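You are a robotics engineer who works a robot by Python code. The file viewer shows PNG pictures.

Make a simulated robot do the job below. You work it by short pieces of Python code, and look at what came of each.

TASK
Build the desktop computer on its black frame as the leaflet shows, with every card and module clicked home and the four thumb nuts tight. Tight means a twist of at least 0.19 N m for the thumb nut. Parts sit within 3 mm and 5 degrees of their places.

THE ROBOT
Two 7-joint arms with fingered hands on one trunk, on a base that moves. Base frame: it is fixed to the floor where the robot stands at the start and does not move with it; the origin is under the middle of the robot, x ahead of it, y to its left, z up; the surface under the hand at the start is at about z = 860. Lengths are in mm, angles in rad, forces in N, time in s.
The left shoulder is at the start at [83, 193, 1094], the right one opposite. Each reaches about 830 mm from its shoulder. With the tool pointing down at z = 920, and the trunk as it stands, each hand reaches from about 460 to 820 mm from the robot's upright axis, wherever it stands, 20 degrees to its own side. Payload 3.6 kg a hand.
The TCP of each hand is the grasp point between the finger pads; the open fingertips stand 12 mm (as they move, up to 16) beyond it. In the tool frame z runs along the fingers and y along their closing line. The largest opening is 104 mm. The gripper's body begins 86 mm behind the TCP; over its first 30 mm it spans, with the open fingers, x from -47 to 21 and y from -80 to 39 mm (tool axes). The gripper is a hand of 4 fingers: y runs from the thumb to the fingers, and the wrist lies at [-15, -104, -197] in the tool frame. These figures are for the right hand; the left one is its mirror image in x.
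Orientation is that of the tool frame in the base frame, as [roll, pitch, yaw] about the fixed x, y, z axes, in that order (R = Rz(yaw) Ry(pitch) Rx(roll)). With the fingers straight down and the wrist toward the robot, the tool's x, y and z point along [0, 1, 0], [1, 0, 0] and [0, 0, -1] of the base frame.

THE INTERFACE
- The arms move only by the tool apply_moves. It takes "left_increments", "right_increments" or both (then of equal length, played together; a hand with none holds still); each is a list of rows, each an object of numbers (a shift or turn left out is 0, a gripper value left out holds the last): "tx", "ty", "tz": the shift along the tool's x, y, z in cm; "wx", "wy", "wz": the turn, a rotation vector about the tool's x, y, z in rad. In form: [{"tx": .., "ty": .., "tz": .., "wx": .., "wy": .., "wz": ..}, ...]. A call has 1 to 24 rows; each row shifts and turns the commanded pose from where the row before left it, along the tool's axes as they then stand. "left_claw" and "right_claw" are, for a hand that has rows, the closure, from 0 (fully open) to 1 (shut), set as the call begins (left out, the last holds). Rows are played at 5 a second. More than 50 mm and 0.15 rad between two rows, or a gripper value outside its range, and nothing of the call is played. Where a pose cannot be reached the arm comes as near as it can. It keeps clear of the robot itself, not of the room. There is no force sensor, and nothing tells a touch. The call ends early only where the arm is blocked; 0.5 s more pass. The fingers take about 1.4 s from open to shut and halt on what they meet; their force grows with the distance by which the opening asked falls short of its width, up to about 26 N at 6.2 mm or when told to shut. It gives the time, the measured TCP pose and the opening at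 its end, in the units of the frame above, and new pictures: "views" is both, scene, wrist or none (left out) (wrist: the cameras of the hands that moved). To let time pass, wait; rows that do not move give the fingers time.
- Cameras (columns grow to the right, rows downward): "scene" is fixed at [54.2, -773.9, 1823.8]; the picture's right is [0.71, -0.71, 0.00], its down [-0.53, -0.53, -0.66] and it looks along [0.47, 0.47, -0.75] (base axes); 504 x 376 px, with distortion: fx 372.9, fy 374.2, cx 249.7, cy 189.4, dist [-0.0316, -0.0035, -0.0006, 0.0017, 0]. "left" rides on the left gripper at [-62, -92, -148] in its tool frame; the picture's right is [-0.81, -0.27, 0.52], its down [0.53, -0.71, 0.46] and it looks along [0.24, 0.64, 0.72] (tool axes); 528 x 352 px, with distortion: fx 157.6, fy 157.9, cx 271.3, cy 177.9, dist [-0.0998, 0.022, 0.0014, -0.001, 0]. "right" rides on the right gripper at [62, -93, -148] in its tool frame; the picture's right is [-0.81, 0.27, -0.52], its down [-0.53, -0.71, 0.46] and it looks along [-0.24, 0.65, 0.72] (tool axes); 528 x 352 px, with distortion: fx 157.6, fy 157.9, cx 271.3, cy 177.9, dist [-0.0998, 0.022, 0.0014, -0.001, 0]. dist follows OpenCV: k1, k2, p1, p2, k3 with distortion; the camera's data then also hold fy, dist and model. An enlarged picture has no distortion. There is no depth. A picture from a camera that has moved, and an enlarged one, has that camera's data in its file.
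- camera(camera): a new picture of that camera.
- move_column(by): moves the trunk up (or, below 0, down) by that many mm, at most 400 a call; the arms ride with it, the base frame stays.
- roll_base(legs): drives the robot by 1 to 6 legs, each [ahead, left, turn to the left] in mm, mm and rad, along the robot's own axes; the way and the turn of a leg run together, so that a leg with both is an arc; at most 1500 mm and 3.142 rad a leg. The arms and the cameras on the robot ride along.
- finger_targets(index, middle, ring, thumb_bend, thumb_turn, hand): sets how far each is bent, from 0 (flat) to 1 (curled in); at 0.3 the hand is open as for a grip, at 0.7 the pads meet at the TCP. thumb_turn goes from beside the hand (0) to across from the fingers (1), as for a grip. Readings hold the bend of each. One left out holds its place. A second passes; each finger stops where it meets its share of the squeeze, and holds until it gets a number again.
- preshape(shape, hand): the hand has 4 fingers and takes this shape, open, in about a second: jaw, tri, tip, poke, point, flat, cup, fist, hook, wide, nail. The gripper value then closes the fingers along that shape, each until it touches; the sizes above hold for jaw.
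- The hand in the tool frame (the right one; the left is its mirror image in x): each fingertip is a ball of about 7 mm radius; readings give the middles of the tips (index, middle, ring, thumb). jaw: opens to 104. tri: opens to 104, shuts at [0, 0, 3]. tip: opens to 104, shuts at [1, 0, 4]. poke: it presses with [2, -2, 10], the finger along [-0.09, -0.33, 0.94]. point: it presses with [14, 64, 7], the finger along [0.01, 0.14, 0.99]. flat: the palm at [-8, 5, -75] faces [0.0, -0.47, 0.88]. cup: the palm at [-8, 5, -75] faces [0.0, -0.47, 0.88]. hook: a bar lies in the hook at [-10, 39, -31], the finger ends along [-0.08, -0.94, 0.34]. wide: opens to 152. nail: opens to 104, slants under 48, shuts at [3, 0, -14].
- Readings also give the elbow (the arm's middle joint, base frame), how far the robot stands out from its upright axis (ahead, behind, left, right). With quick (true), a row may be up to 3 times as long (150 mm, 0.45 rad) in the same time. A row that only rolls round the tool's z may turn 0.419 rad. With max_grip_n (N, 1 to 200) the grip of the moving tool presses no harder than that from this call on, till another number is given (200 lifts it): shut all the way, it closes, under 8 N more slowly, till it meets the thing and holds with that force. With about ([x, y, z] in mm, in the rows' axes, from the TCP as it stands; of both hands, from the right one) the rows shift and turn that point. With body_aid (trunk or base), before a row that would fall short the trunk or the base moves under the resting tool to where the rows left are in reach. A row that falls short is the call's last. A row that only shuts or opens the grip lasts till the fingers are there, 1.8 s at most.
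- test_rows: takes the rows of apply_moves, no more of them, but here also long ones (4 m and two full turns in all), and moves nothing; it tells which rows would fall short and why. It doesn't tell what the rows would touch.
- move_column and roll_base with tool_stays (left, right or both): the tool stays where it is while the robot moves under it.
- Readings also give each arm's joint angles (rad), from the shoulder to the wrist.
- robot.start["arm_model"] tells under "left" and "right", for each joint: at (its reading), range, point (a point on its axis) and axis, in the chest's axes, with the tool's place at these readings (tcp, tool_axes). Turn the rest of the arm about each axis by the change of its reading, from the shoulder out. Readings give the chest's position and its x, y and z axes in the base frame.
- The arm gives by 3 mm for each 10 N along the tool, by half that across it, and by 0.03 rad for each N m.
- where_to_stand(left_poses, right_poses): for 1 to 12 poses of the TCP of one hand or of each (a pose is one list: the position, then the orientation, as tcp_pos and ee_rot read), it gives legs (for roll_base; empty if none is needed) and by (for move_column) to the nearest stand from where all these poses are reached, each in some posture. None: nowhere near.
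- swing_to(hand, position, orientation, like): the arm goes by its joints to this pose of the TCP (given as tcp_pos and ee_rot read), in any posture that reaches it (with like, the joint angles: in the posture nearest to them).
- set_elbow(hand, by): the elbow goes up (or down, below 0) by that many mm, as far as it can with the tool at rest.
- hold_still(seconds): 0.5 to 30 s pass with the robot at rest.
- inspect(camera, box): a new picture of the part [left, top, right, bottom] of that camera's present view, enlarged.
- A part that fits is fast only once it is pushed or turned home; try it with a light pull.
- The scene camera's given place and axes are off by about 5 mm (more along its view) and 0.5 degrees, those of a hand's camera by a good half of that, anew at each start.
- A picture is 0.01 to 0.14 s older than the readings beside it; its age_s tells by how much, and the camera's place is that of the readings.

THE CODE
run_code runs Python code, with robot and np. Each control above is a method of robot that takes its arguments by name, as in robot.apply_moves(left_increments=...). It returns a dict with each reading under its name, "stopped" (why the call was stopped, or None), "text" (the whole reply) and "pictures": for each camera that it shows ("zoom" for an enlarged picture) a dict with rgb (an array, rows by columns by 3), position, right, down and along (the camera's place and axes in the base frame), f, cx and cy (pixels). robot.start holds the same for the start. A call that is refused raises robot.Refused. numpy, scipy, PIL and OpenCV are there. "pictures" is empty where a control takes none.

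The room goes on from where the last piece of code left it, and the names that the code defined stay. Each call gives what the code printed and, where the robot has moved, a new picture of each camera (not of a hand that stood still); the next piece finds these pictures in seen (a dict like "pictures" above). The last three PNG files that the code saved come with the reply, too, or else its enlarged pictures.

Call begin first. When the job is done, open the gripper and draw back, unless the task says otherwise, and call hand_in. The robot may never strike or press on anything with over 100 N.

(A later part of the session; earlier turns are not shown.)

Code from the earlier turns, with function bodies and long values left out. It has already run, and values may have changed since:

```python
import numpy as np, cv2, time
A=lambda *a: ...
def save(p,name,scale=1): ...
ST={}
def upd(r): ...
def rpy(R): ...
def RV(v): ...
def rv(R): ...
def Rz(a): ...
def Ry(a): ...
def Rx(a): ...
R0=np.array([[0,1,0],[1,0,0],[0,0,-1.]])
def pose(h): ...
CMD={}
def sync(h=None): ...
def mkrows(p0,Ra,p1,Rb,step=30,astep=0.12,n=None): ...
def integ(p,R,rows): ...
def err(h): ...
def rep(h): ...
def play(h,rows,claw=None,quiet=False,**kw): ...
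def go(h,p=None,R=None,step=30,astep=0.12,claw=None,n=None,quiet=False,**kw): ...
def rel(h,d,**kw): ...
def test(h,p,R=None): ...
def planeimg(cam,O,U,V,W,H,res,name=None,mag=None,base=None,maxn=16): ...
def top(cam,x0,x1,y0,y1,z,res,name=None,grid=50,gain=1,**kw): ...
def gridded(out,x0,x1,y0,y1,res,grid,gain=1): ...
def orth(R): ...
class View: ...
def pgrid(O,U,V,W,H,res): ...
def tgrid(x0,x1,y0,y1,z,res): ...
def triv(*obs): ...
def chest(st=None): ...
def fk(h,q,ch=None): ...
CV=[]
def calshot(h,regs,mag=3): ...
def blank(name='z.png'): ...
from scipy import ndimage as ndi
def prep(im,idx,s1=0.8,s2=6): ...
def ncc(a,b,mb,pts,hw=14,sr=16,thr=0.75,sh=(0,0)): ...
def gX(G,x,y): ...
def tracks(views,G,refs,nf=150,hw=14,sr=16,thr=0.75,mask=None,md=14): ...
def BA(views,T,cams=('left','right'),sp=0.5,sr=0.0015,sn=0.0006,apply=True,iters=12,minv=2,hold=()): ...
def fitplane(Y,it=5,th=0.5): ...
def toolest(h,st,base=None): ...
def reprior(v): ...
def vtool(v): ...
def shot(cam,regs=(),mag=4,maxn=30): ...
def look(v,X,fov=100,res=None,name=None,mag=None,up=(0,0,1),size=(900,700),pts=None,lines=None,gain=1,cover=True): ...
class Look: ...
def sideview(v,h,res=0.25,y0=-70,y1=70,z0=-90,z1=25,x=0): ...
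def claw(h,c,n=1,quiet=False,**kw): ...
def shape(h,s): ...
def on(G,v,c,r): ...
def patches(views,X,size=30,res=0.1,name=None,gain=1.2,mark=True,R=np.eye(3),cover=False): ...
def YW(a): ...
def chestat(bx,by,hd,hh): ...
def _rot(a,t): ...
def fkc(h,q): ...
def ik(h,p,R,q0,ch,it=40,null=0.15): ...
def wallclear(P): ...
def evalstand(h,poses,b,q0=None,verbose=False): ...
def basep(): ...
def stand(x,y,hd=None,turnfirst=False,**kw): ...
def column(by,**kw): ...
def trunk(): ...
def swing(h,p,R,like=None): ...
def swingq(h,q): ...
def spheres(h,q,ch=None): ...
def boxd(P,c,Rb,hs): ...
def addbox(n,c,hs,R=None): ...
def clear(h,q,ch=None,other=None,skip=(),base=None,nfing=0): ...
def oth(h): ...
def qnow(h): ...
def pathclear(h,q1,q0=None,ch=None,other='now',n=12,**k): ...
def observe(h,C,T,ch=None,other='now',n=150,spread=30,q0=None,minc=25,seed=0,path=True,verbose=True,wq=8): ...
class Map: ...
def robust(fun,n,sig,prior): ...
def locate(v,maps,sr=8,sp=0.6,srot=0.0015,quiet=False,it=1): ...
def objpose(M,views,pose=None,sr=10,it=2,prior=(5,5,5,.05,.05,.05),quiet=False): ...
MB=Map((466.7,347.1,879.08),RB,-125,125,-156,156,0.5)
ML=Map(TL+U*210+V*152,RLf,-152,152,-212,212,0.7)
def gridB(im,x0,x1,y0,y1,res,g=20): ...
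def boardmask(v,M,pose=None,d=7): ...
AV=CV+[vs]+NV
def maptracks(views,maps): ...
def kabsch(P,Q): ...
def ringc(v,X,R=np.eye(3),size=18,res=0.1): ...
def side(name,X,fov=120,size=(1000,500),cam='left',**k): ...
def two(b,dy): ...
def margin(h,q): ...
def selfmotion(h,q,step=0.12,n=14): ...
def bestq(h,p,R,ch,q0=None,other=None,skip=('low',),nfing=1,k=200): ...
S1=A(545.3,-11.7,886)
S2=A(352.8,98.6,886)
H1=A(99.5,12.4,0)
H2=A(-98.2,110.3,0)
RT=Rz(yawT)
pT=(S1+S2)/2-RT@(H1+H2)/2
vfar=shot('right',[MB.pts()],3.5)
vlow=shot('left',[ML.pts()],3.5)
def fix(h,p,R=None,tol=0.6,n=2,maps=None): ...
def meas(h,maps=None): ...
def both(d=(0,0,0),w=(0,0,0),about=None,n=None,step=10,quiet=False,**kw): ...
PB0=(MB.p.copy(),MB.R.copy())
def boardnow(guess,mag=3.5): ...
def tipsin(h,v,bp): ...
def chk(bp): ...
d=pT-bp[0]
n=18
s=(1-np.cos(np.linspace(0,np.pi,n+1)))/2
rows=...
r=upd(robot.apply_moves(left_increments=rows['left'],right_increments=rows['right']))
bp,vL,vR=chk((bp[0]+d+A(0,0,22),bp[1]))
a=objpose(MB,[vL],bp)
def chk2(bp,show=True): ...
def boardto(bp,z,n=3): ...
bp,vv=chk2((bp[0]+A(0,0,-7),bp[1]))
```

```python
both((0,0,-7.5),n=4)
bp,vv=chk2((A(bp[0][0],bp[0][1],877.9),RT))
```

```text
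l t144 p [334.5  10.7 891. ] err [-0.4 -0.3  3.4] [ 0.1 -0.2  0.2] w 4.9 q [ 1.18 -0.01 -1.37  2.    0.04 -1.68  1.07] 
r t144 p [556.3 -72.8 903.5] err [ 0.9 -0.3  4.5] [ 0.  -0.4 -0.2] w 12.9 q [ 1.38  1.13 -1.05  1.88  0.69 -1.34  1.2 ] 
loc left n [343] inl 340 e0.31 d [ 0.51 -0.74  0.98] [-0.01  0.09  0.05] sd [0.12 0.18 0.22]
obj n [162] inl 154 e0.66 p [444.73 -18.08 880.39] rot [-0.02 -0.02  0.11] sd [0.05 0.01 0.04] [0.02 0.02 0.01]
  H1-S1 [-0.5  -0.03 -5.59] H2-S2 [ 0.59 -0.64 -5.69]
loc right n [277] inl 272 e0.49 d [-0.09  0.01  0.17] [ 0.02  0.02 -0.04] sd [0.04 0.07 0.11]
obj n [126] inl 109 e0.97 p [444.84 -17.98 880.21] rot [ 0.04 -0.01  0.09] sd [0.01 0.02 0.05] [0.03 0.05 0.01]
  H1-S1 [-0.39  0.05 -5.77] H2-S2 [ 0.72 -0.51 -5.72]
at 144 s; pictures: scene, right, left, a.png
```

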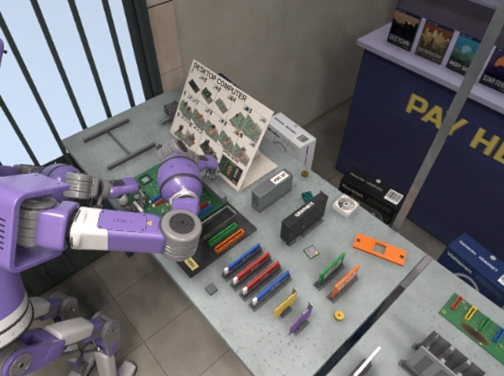

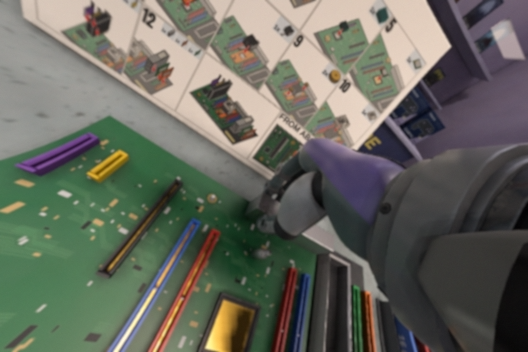

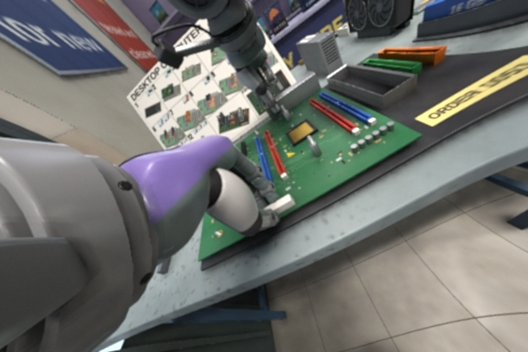

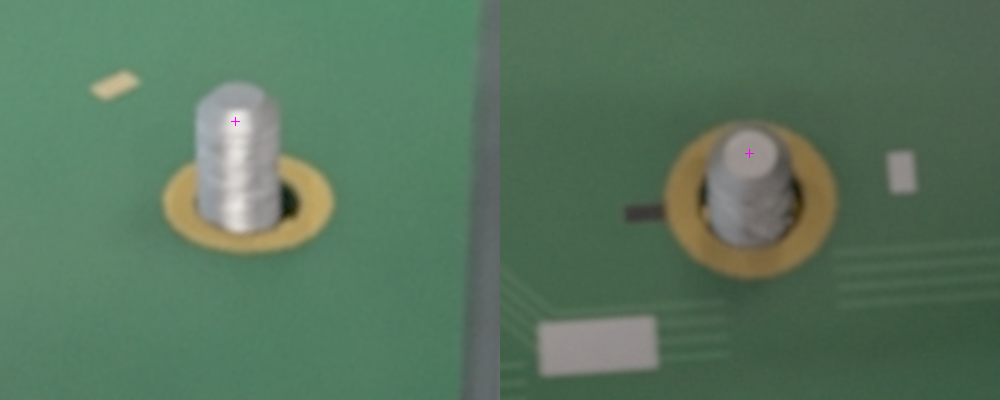

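```python
both((0,0,3),n=1,quiet=True)
r=upd(robot.apply_moves(left_increments=[{}],right_increments=[{}],left_claw=0.75,right_claw=0.68,max_grip_n=200)); print(ST['left_width'],ST['right_width'])
both((0,0,70),step=20)
MB.p,MB.R=bp
go('right',(500,-200,1030),Rz(20)@R0)
o=observe('left',(150,150,905),(400,50,878),n=400,spread=50,minc=30)
```

```text
28.1 34.3
l t147 p [335.4  11.2 961.7] err [0.5 0.2 1.1] [ 0.1 -0.1  0.2] w 28.1 q [ 1.44 -0.05 -1.35  2.07  0.29 -1.83  1.2 ] 
r t147 p [553.1 -72.8 972.4] err [-2.3 -0.3  0.4] [-0.1 -0.1 -0.2] w 34.2 q [ 1.52  1.15 -1.01  1.92  0.82 -1.48  1.14] 
r t148 p [ 497.5 -200.2 1031.8] err [-2.5 -0.2  1.8] [ 0.1 -0.   0. ] w 34.2 q [ 1.45  1.75 -0.94  2.02  1.44 -0.97  0.41] 
sc3 q [ 1.61  0.25 -2.29  2.27 -1.   -1.15 -0.39] tcp [257.   7. 964.] z [ 0.89 -0.23  0.39] cam [152. 148. 905.] clr 54 body path 14 low m0.24
sc4 q [ 1.67  0.25 -2.28  2.3  -0.82 -1.11 -0.27] tcp [264.   9. 945.] z [ 0.95 -0.23  0.21] cam [151. 150. 905.] clr 46 low path 14 low m0.21
sc6 q [ 1.48  0.59 -1.99  2.34 -1.14 -1.06  0.56] tcp [306. 102. 993.] z [ 1.    0.09 -0.02] cam [151. 154. 907.] clr 41 wall path 14 low m0.17
at 148 s; pictures: scene, right, left
```

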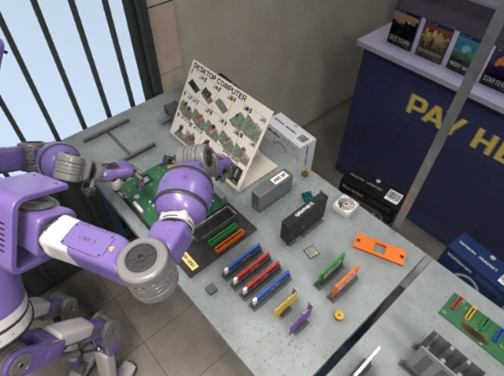

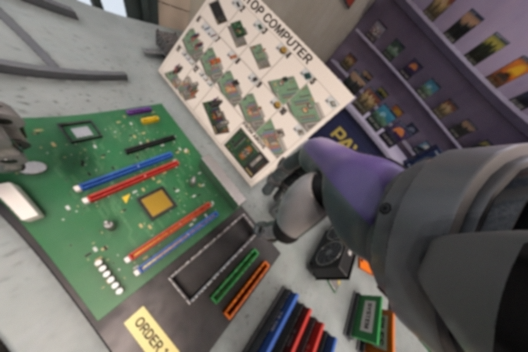

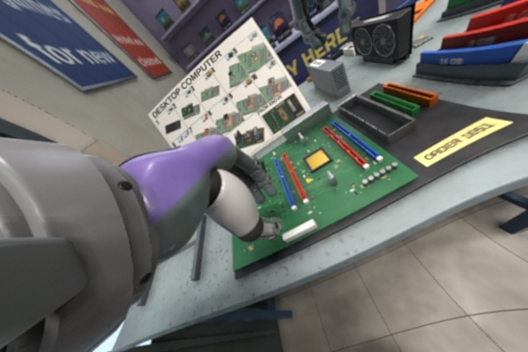

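```python
go('left',(320,60,1010))
o=observe('left',(160,150,877),(400,30,876),n=400,spread=15,minc=30)
if o and o[0][6][0]>20:
    swingq('left',o[0][1])
    v=shot('left',[ML.pts()],3.5); locate(v,[ML]); print(v.P[0])
    La=look(v,(353,60,876),140,size=(1400,350),gain=1.8,mag=6); Lb=look(v,(340,-100,876),200,size=(1400,350),gain=1.8,mag=6)
    save(np.vstack([La.draw(pts=[A(352.8,98.6,z) for z in (868,876,880,886)]),Lb.im]),'a.png'); vlow2=v
```

```text
l t149 p [ 321.9   60.5 1011.7] err [1.9 0.5 1.7] [ 0.1 -0.2  0.2] w 28.1 q [ 1.63  0.09 -1.29  2.24  0.53 -1.87  1.3 ] 
sc1 q [ 1.48  0.53 -2.08  2.23 -1.36 -1.04  0.58] tcp [296.  78. 981.] z [0.99 0.01 0.14] cam [160. 151. 878.] clr 48 low path 39 low m0.28
sc2 q [ 1.53  0.35 -2.27  2.19 -1.31 -0.91 -0.21] tcp [234.  -4. 950.] z [ 0.82 -0.36  0.45] cam [160. 150. 878.] clr 70 table path 37 body m0.29
sc3 q [ 1.56  0.35 -2.29  2.2  -1.34 -0.93 -0.11] tcp [236.  -1. 957.] z [ 0.83 -0.34  0.44] cam [161. 149. 878.] clr 77 table path 37 body m0.28
Traceback (most recent call last):
  File "code56", line 4, in <module>
    swingq('left',o[0][1])
    ~~~~~~^^^^^^^^^^^^^^^^
Refused: it found no way there; nothing moved
at 149 s; pictures: scene, left
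```

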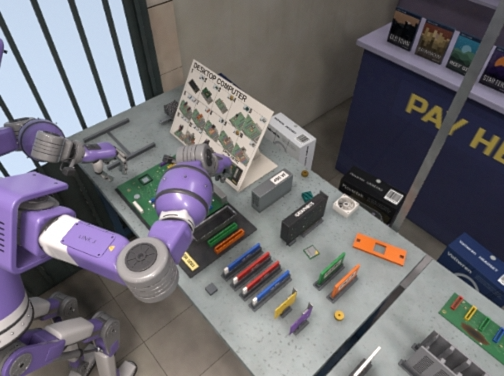

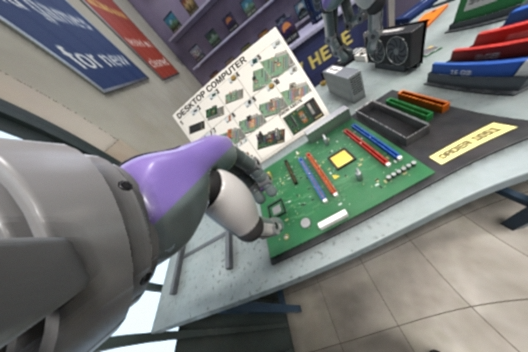

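```python
lib=r'''
def jmove(h,q1,maxd=0.9):
    q0=qnow(h); n=max(1,int(np.ceil(np.abs(q1-q0).max()/maxd)))
    for i in range(1,n+1):
        q=q0+(q1-q0)*i/n
        try: r=swingq(h,q)
        except robot.Refused as e:
            print('refused at leg',i,'of',n,e); return False
        if r['stopped']: return False
    return True
'''
open('lib13.py','w').write(lib); exec(lib)
q0=qnow('left')
for s in np.linspace(0,1,6): q=q0+(o[0][1]-q0)*s; print(fk('left',q)[0].round(),clear('left',q))
ok=jmove('left',o[0][1],0.6)
if ok:
    v=shot('left',[ML.pts()],3.5); locate(v,[ML]); print(v.P[0])
    La=look(v,(353,60,876),140,size=(1400,350),gain=1.8,mag=6); Lb=look(v,(340,-100,876),200,size=(1400,350),gain=1.8,mag=6)
    save(np.vstack([La.draw(pts=[A(352.8,98.6,z) for z in (868,876,880,886)]),Lb.im]),'a.png'); vlow2=v
```

```text
[ 322.   59. 1012.] (np.float64(27.71971230174239), 'body')
[ 366.   80. 1000.] (np.float64(54.37088156718593), 'body')
[388.  98. 997.] (np.float64(42.869329475539175), 'low')
[384. 105. 998.] (np.float64(39.392904735515444), 'low')
[353.  96. 994.] (np.float64(40.2111042108089), 'low')
[296.  78. 981.] (np.float64(48.25645092613692), 'low')
l t151 p [373.7  85.5 999. ] err [-0.1 -0.2  0.6] [ 0.2  0.1 -0.1] w 28.1 q [ 1.58  0.2  -1.48  2.24  0.06 -1.67  1.1 ] 
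l t152 p [388.1 103.7 994.5] err [-0.7  0.2  0.2] [ 0.  -0.2 -0.1] w 28.1 q [ 1.56  0.31 -1.7   2.23 -0.42 -1.46  0.96] 
l t153 p [362.5  99.8 994.1] err [ 0.8 -0.1 -0.3] [ 0.  -0.1  0. ] w 28.1 q [ 1.54  0.41 -1.91  2.23 -0.89 -1.27  0.78] 
l t154 p [292.9  79.1 981.2] err [-1.9  0.3  0.1] [-0.  -0.3 -0. ] w 28.1 q [ 1.5   0.52 -2.11  2.23 -1.36 -1.07  0.59] 
loc left n [461] inl 460 e0.25 d [ 0.98 -0.7   0.63] [-0.08  0.07 -0.03] sd [0.1  0.17 0.16]
[162.785 151.398 876.745]
at 154 s; pictures: scene, left, a.png
```

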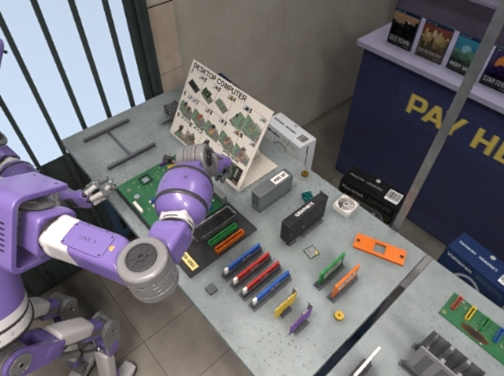

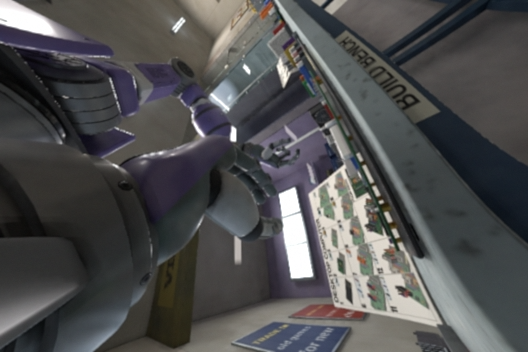

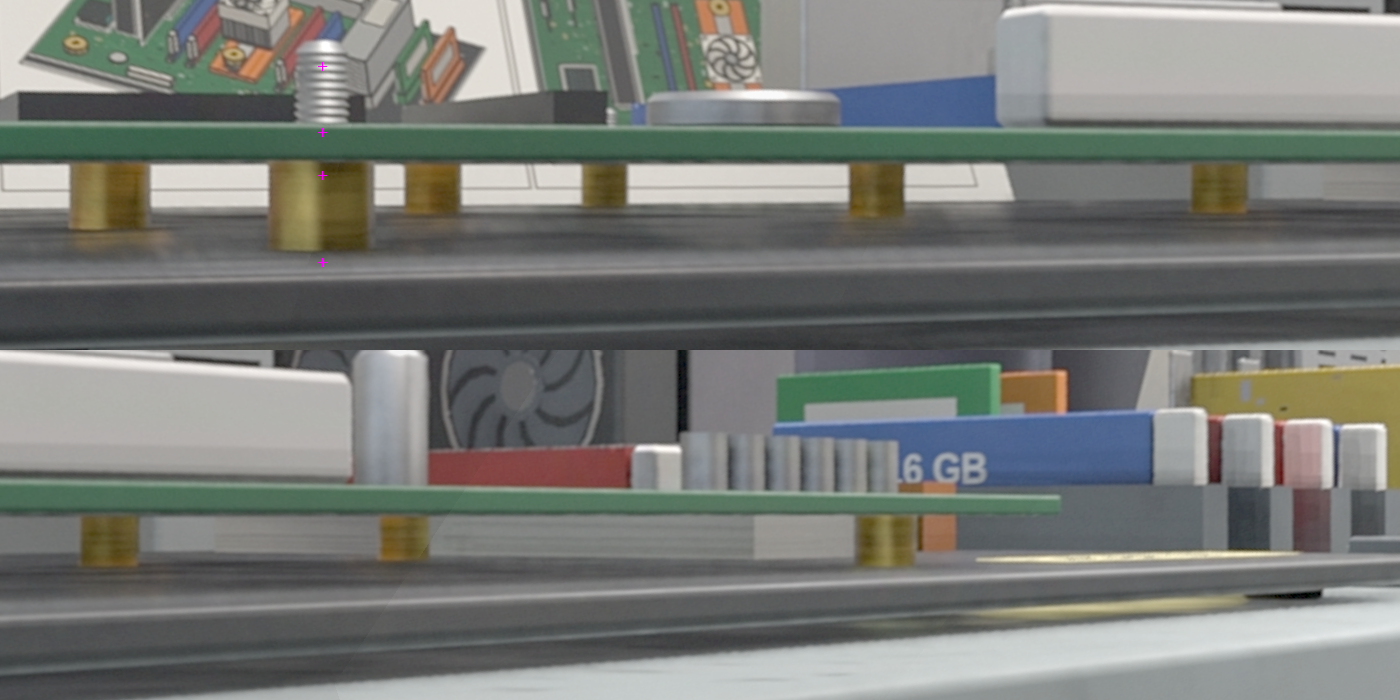

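```python
OLDV=AV+[vfar,vlow,vlow2]+vv
q1,m,_=ik('left',(450,150,1030),Rz(0)@R0,A(1.6,0.5,-1.2,2.1,0.7,-1.7,1.1),chest()); print(q1,m,pathclear('left',q1))
jmove('left',q1,0.6)
go('right',(480,-330,1060),Rz(20)@R0)
BV=[]
for p,R in [((450,150,1000),Rz(0)@R0),((500,150,990),Rz(30)@R0),((500,20,1000),Rz(20)@Ry(-10)@R0),((430,0,1000),Rz(-10)@Ry(-15)@R0)]:
    q,m,_=ik('left',p,R,qnow('left'),chest()); pc=pathclear('left',q)
    if m<0.05 or pc[0]<15: print('skip',m,pc); continue
    go('left',p,R); v=shot('left',[MB.pts()],5); v.cover(ML.pts(),3); locate(v,[ML]); objpose(MB,[v]); BV.append(v)
for v,n in zip(BV[1:],'abc'):
    save(gridB(v.sample(MB.W(tgrid(-130,130,-160,160,0,0.25)))[0],-130,130,-160,160,0.25),n+'.png')
```

```text
[ 2.059  0.247 -1.497  1.707  1.037 -1.345  1.119] 0.6484579332205062 (np.float64(11.111397863393556), 'low')
l t155 p [403.5 140.1 957.4] err [-0.8  1.  -0.3] [ 0.2 -0.1  0.1] w 28.1 q [ 1.6   0.47 -1.91  2.1  -0.76 -1.11  0.68] 
l t157 p [468.  188.6 956.1] err [ 0.7 -0.1 -0.8] [-0.2  0.3  0.2] w 28.1 q [ 1.7   0.39 -1.71  1.97 -0.17 -1.2   0.76] 
l t158 p [478.8 197.5 972.7] err [ 0.4  1.2 -0.9] [0.1 0.1 0.2] w 28.1 q [ 1.94  0.31 -1.68  1.84  0.44 -1.27  1.01] 
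l t159 p [ 450.8  149.9 1027.7] err [-0.1  0.1  0.7] [ 0.1  0.2 -0. ] w 28.1 q [ 2.04  0.24 -1.47  1.7   1.03 -1.37  1.1 ] 
r t161 p [ 478.3 -329.6 1060.6] err [-1.7  0.4  0.6] [ 0.2 -0.   0. ] w 34.2 q [ 1.57  1.97 -1.09  1.78  1.83 -0.95 -0.13] 
l t161 p [451.5 150.6 998.2] err [ 1.5  0.6 -1.8] [ 0.2  0.2 -0.2] w 28.1 q [ 1.98  0.24 -1.5   1.71  0.96 -1.33  1.12] 
loc left n [449] inl 449 e0.43 d [-0.33 -0.41 -0.31] [-0.02 -0.07 -0.01] sd [0.07 0.14 0.15]
obj n [229] inl 217 e0.62 p [444.35 -18.21 880.05] rot [ 0.06 -0.14 -0.05] sd [0.01 0.02 0.04] [0.02 0.03 0.01]
l t163 p [501.1 149.3 990.5] err [ 1.1 -0.7  0.5] [ 0.2 -0.   0.1] w 28.1 q [ 1.99 -0.01 -1.53  1.36  0.88 -1.56  1.49] 
loc left n [405] inl 397 e0.42 d [-0.32 -0.5  -0.79] [ 0.   -0.03  0.02] sd [0.07 0.08 0.09]
obj n [135] inl 126 e0.76 p [444.42 -18.34 880.36] rot [-0.02  0.04 -0.06] sd [0.02 0.01 0.05] [0.05 0.05 0.01]
l t164 p [ 498.6   20.1 1003.4] err [-1.4  0.1  3.4] [0.1 0.  0.2] w 28.1 q [ 2.02 -0.3  -1.58  1.28  0.74 -1.54  1.56] 
loc left n [405] inl 405 e0.36 d [0.42 0.   0.01] [-0.01  0.    0.02] sd [0.07 0.1  0.11]
obj n [218] inl 201 e0.65 p [444.31 -18.29 880.31] rot [-0.07 -0.03 -0.07] sd [0.01 0.01 0.04] [0.03 0.03 0.01]
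l t166 p [ 428.8   -0.5 1000.7] err [-1.2 -0.5  0.7] [ 0.  -0.1  0.2] w 28.1 q [ 1.97 -0.03 -1.6   1.8   0.61 -1.33  1.4 ] 
loc left n [225] inl 223 e0.47 d [ 0.34  0.14 -0.1 ] [-0.04 -0.04 -0.05] sd [0.08 0.23 0.26]
obj n [253] inl 239 e0.58 p [444.67 -18.23 879.87] rot [-0.04 -0.15 -0.07] sd [0.02 0.01 0.04] [0.02 0.02 0.01]
at 166 s; pictures: scene, right, left, a.png, b.png, c.png
```

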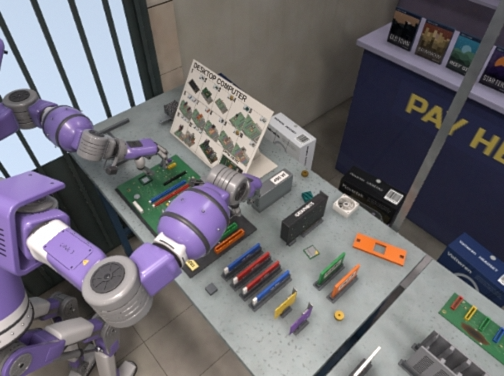

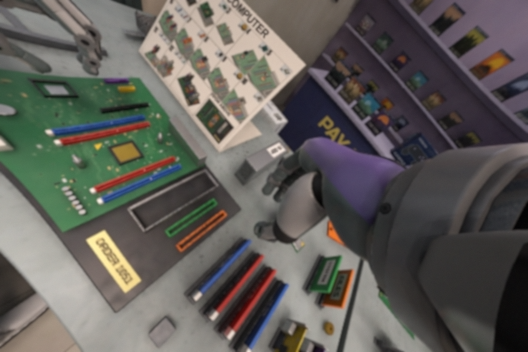

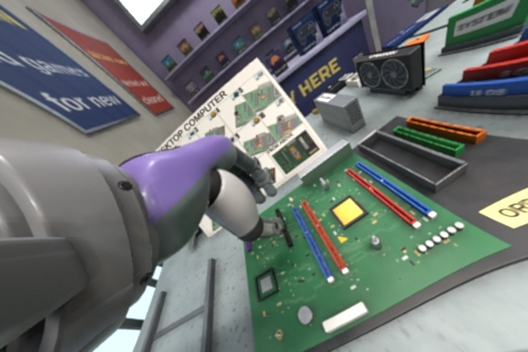

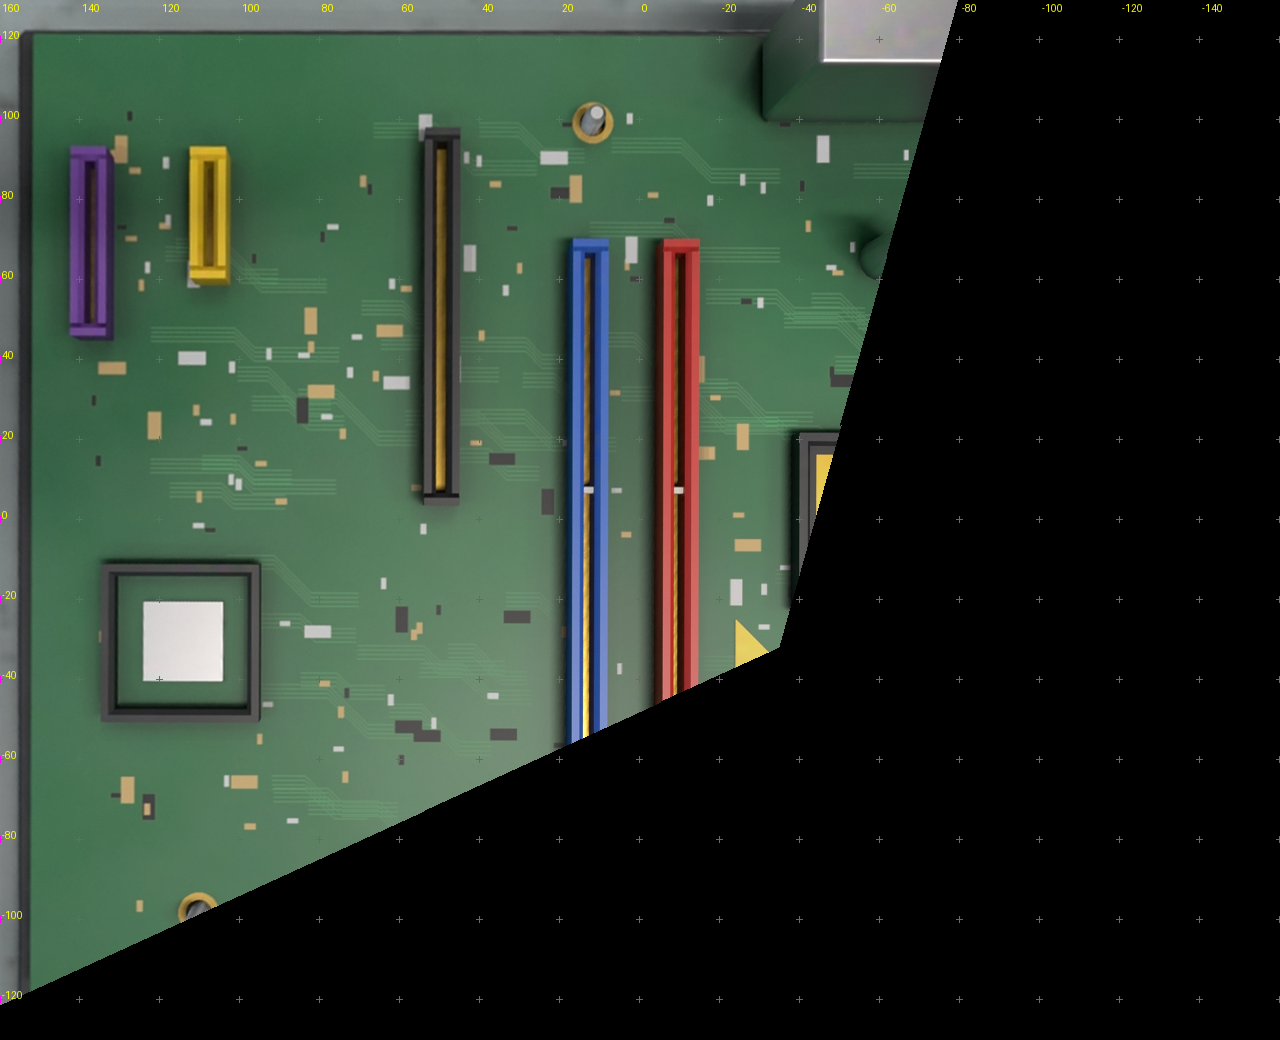

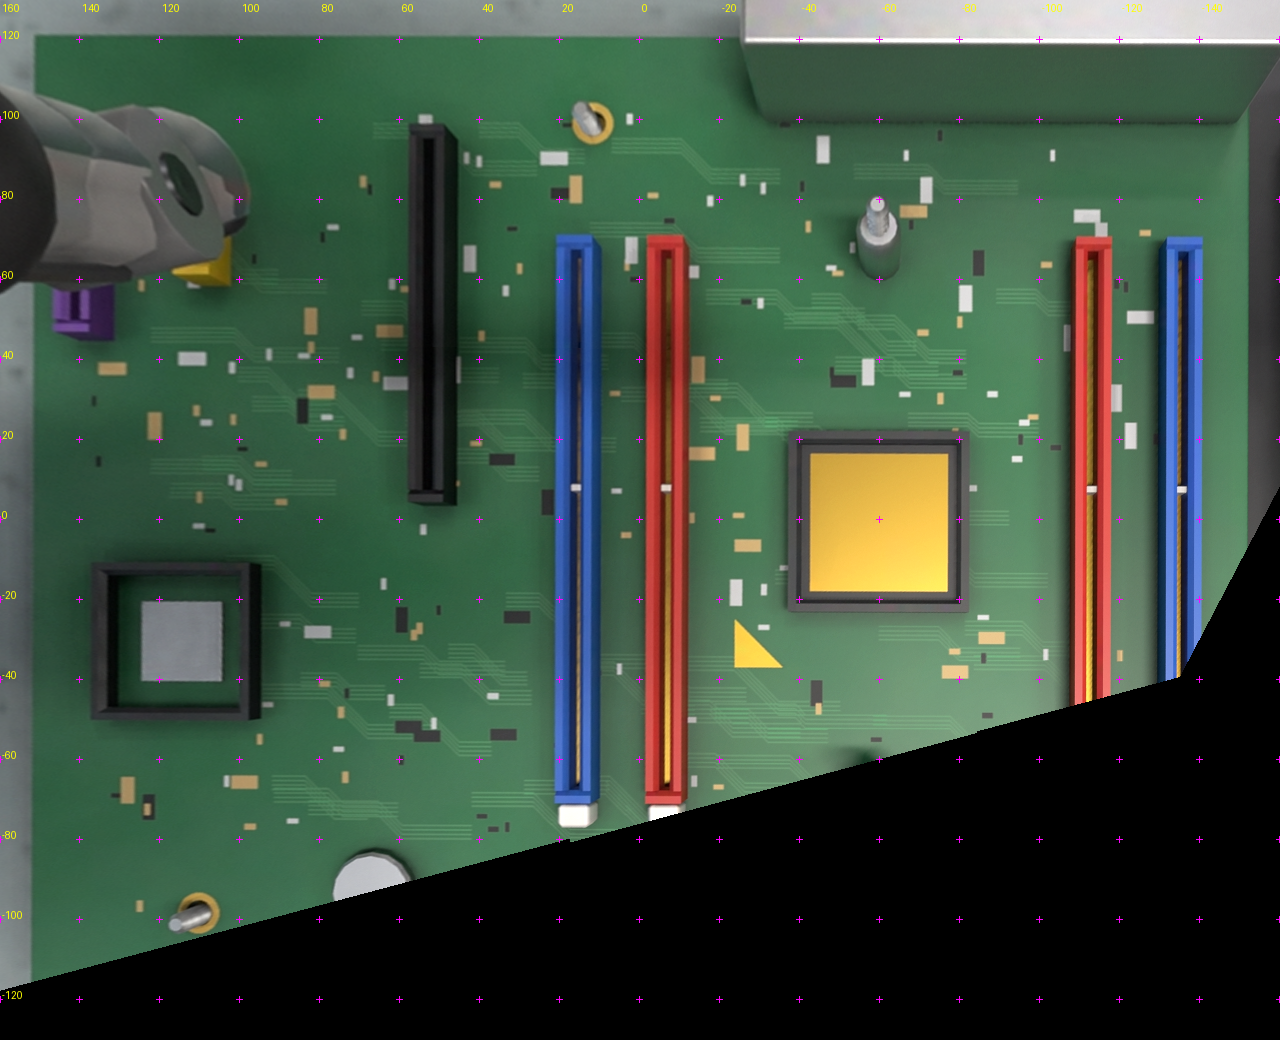

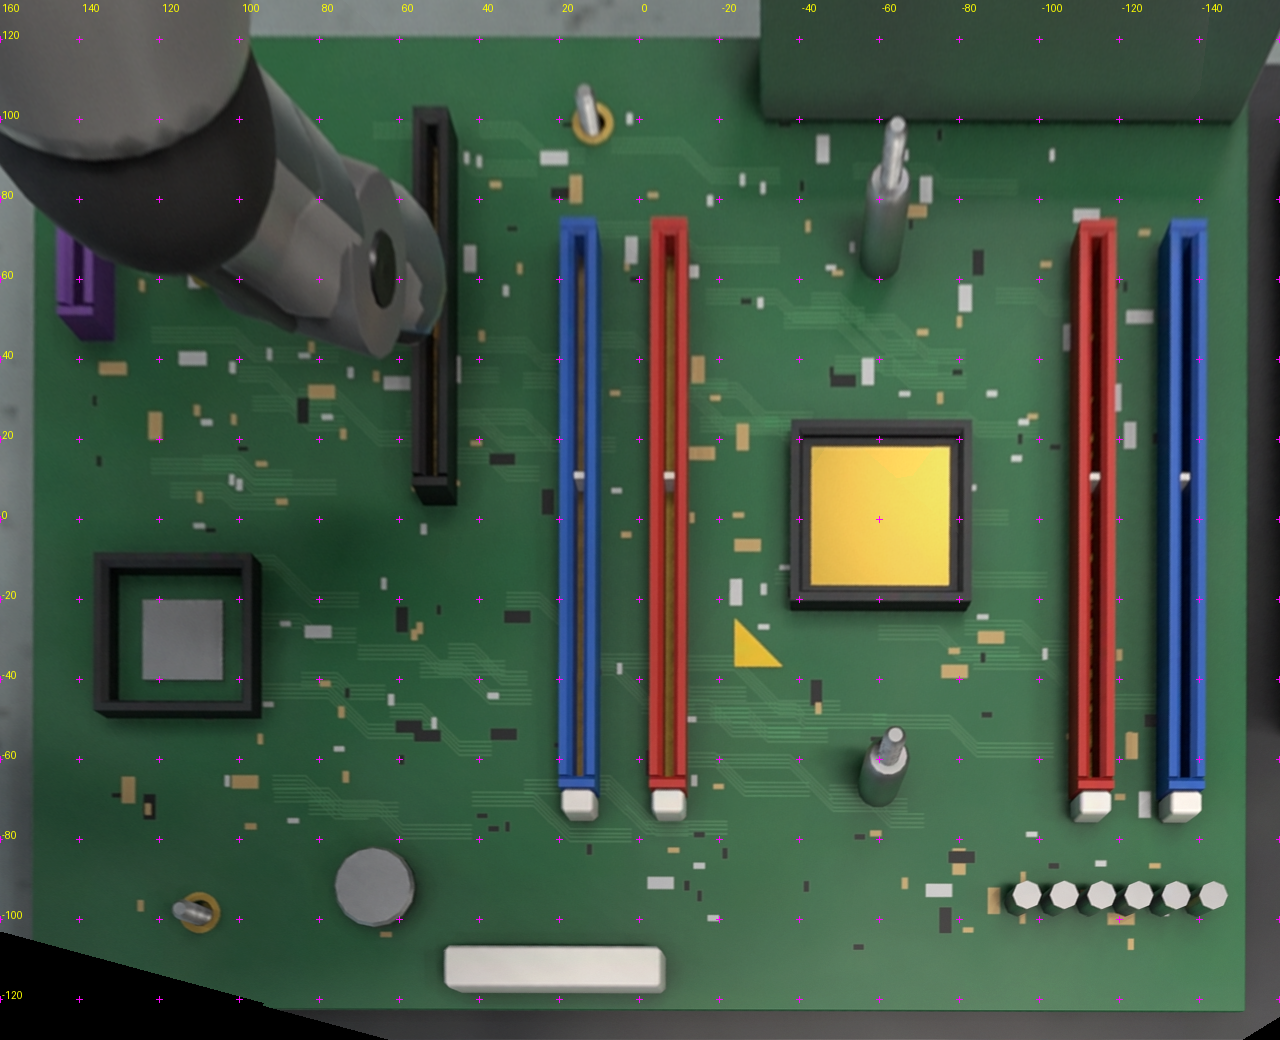

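```python
vr2=shot('right',[MB.pts(),ML.pts()],4); locate(vr2,[ML])
vs2=shot('scene',[MB.pts(),ML.pts()],5)
set1=AV+[vfar]; set2=BV+[vr2,vs2]; ALL=set1+set2+[vlow,vlow2]+vv
ks,TLf=maptracks(ALL,[ML])
P2=(A(444.45,-18.25,880.15),Rz(-3.62))
MB.p,MB.R=PB0; _,Tb1=maptracks(set1,[MB])
MB.p,MB.R=P2
M2=Map(*P2,-125,125,-156,156,0.35)
for v in (BV[0],BV[2],BV[3]):
    mk=boardmask(v,M2,d=10); im=v.sample(M2.W(M2.G))[0]; grey=ndi.binary_opening((im[...,1]<im[...,0]*1.12),iterations=9); mk&=~ndi.binary_dilation(grey,iterations=16)
    print(M2.add(v,mk,hw=13,md=14,nf=160,q=0.005))
k2,Tb2=maptracks(set2,[M2]); Tb2=[{i+len(set1):n for i,n in t.items()} for t in Tb2]
X,good,_=BA(ALL,TLf+Tb1+Tb2,cams=('left','right','scene'),minv=3,sp=0.35,sr=0.0008,sn=0.0005)
def refit(M,ks,X,good):
    Po=np.array([gX(M.G,*M.refs[k[1]][1][k[2]]) for k in ks])[good]; Y=X[good]; p,R=kabsch(Po,Y); e=Y-Po@R.T-p
    print(p,np.degrees(rv(R@M.R.T)),p-M.p,e.std(0),'scale',np.sqrt(((Y-Y.mean(0))**2).sum()/((Po-Po.mean(0))**2).sum())); return p,R
n0=len(TLf); n1=n0+len(Tb1)
nL=refit(ML,ks,X[:n0],good[:n0]); nB=refit(M2,k2,X[n1:],good[n1:])
im=BV[2].sample(ML.W(tgrid(-160,160,-220,220,0,0.3),nL))[0]; save(gridB(im,-160,160,-220,220,0.3,20),'a.png')
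```

```text
loc right n [473] inl 473 e0.26 d [-0.3   0.76 -0.03] [-0.01 -0.06  0.01] sd [0.12 0.07 0.14]
160
160
160
obs 15307 median err 0.00012922676438272796 inl 0.9970601685503364
left [3.241 0.603 2.073] [-0.076  0.36   0.262]
right [ 0.908 -0.603 -1.129] [0.033 0.012 0.047]
scene [-1.159  1.751 -4.983] [-0.197  0.323 -0.017]
0 left 705 0.24 [ 0.05 -0.44 -0.13] [ 0.008 -0.051  0.025]
1 left 569 0.29 [-0.08 -0.36 -0.37] [ 0.029 -0.043 -0.045]
2 left 429 0.26 [-0.56 -0.19 -0.03] [ 0.058  0.074 -0.009]
3 left 638 0.25 [0.62 0.   0.04] [-0.024  0.032  0.066]
4 left 413 0.28 [0.48 0.32 0.12] [ 0.072  0.011 -0.019]
5 left 432 0.23 [-0.61  0.37 -0.06] [-0.02  -0.012 -0.027]
6 right 507 0.23 [-0.14  0.   -0.16] [ 0.048 -0.024 -0.017]
7 right 290 0.25 [-0.2   0.13  0.24] [ 0.052 -0.038  0.028]
8 right 243 0.32 [-0.04  0.25  0.4 ] [-0.002 -0.064 -0.003]
9 right 355 0.31 [ 0.07  0.24 -0.18] [-0.011  0.034  0.004]
10 right 583 0.37 [ 0.35 -0.14 -0.02] [-0.047  0.056 -0.034]
11 right 635 0.43 [ 0.08 -0.04  0.02] [0.02  0.032 0.004]
12 scene 704 0.16 [ 0. -0. -0.] [-0.  0. -0.]
13 left 608 0.42 [-0.52  0.25 -0.24] [ 0.011 -0.038  0.026]
14 right 213 0.27 [-0.81  0.72 -0.65] [ 0.052  0.025 -0.004]
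15 left 598 0.25 [-0.72  0.6  -0.05] [-0.034 -0.001  0.013]
16 right 117 0.37 [ 0.16 -0.12 -0.19] [ 0.019 -0.048 -0.03 ]
17 right 357 0.32 [ 0.48  0.21 -0.29] [-0.062 -0.033  0.044]
18 right 246 0.29 [ 0.63 -0.28  0.38] [-0.042  0.023  0.026]
19 right 213 0.26 [0.73 0.05 0.02] [ 0.018 -0.035 -0.02 ]
20 right 170 0.34 [-0.03  0.07  0.46] [-0.029 -0.023 -0.012]
21 left 895 0.28 [-0.25 -0.35 -0.07] [ 0.006 -0.038 -0.004]
22 left 717 0.25 [-0.43 -0.37 -0.84] [ 0.006 -0.046 -0.003]
23 left 826 0.22 [ 0.35  0.01 -0.05] [ 0.007 -0.007  0.011]
24 left 652 0.22 [0.1  0.3  0.18] [-0.027 -0.006 -0.06 ]
25 right 894 0.27 [-0.52  0.51  0.11] [-0.017 -0.055  0.009]
26 scene 751 0.13 [-0.  0.  0.] [ 0. -0.  0.]
27 left 478 0.26 [ 0.37 -0.3   0.45] [ 0.009  0.059 -0.032]
28 left 457 0.34 [ 0.18 -0.89  0.31] [-0.079  0.077  0.018]
29 left 340 0.19 [ 0.27 -0.48  0.56] [0.006 0.046 0.028]
30 right 272 0.34 [ 0.03 -0.02 -0.  ] [ 0.029  0.013 -0.019]
[708.441  44.464 997.211] [ 0.005 -0.017  0.006] [ 0.309  0.048 -0.315] [0.055 0.079 0.079] scale 1.0005258995671433
[444.628 -18.188 879.809] [-0.026 -0.024 -0.017] [ 0.178  0.062 -0.341] [0.09  0.093 0.059] scale 1.0007441525603498
at 166 s; pictures: a.png
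```

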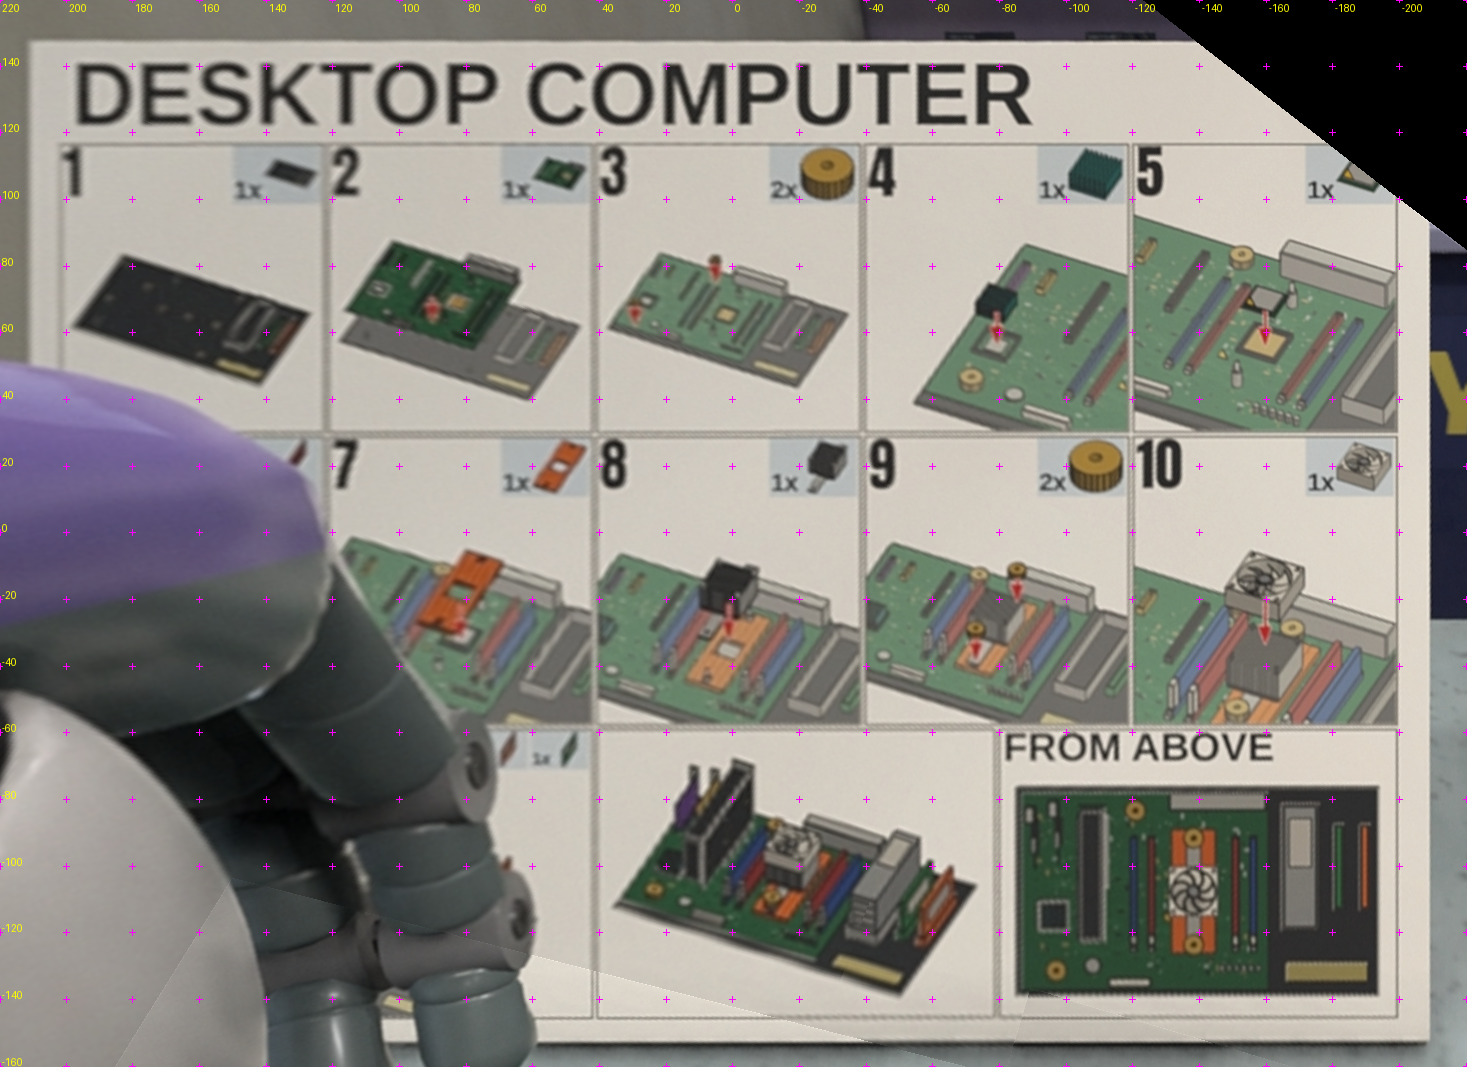

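```python
ML.p,ML.R=nL; ML.refs=[]; [ML.add(CV[i],hw=14,md=16,nf=200) for i in (1,4,10)]
MBold=MB
MB=Map(nB[0],Rz(np.degrees(rv(nB[1]))[2]),-125,125,-156,156,0.35)
for v in (BV[0],BV[2],BV[3]):
    mk=boardmask(v,MB,d=10); im=v.sample(MB.W(MB.G))[0]; grey=ndi.binary_opening((im[...,1]<im[...,0]*1.12),iterations=9); mk&=~ndi.binary_dilation(grey,iterations=16)
    MB.add(v,mk,hw=13,md=14,nf=160,q=0.005)
print(MB.p,np.degrees(rv(MB.R)))
def bpatch(views,x,y,z,w,h,res=0.1,g=5,gain=1.3):
    out=[]
    for v in views:
        im=v.sample(MB.W(tgrid(x-h/2,x+h/2,y-w/2,y+w/2,z,res)))[0]; out.append(gridded(im.astype(np.uint8),x-h/2,x+h/2,y-w/2,y+w/2,res,g,gain))
    return np.hstack(out)
vv3=[BV[1],BV[2],BV[3],BV[0]]
save(np.vstack([bpatch(vv3,65,3,8,40,16),bpatch(vv3,8,3,8,40,12),bpatch(vv3,-70,3,8,40,20),bpatch(vv3,65,-123,8,40,16),bpatch(vv3,-70,-123,8,40,20)]),'a.png')
save(np.vstack([bpatch(vv3,88,122,10,40,16),bpatch(vv3,54,122,10,40,26),bpatch(vv3,92,50,10,40,16),bpatch(vv3,5,50,10,40,16)]),'b.png')
save(np.vstack([bpatch(vv3[1:],0,-60,6,50,50),bpatch(vv3[1:],-30,115,7,50,50)]),'c.png')
```

```text
[444.628 -18.188 879.809] [ 0.     0.    -3.637]
at 166 s; pictures: a.png, b.png, c.png
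```

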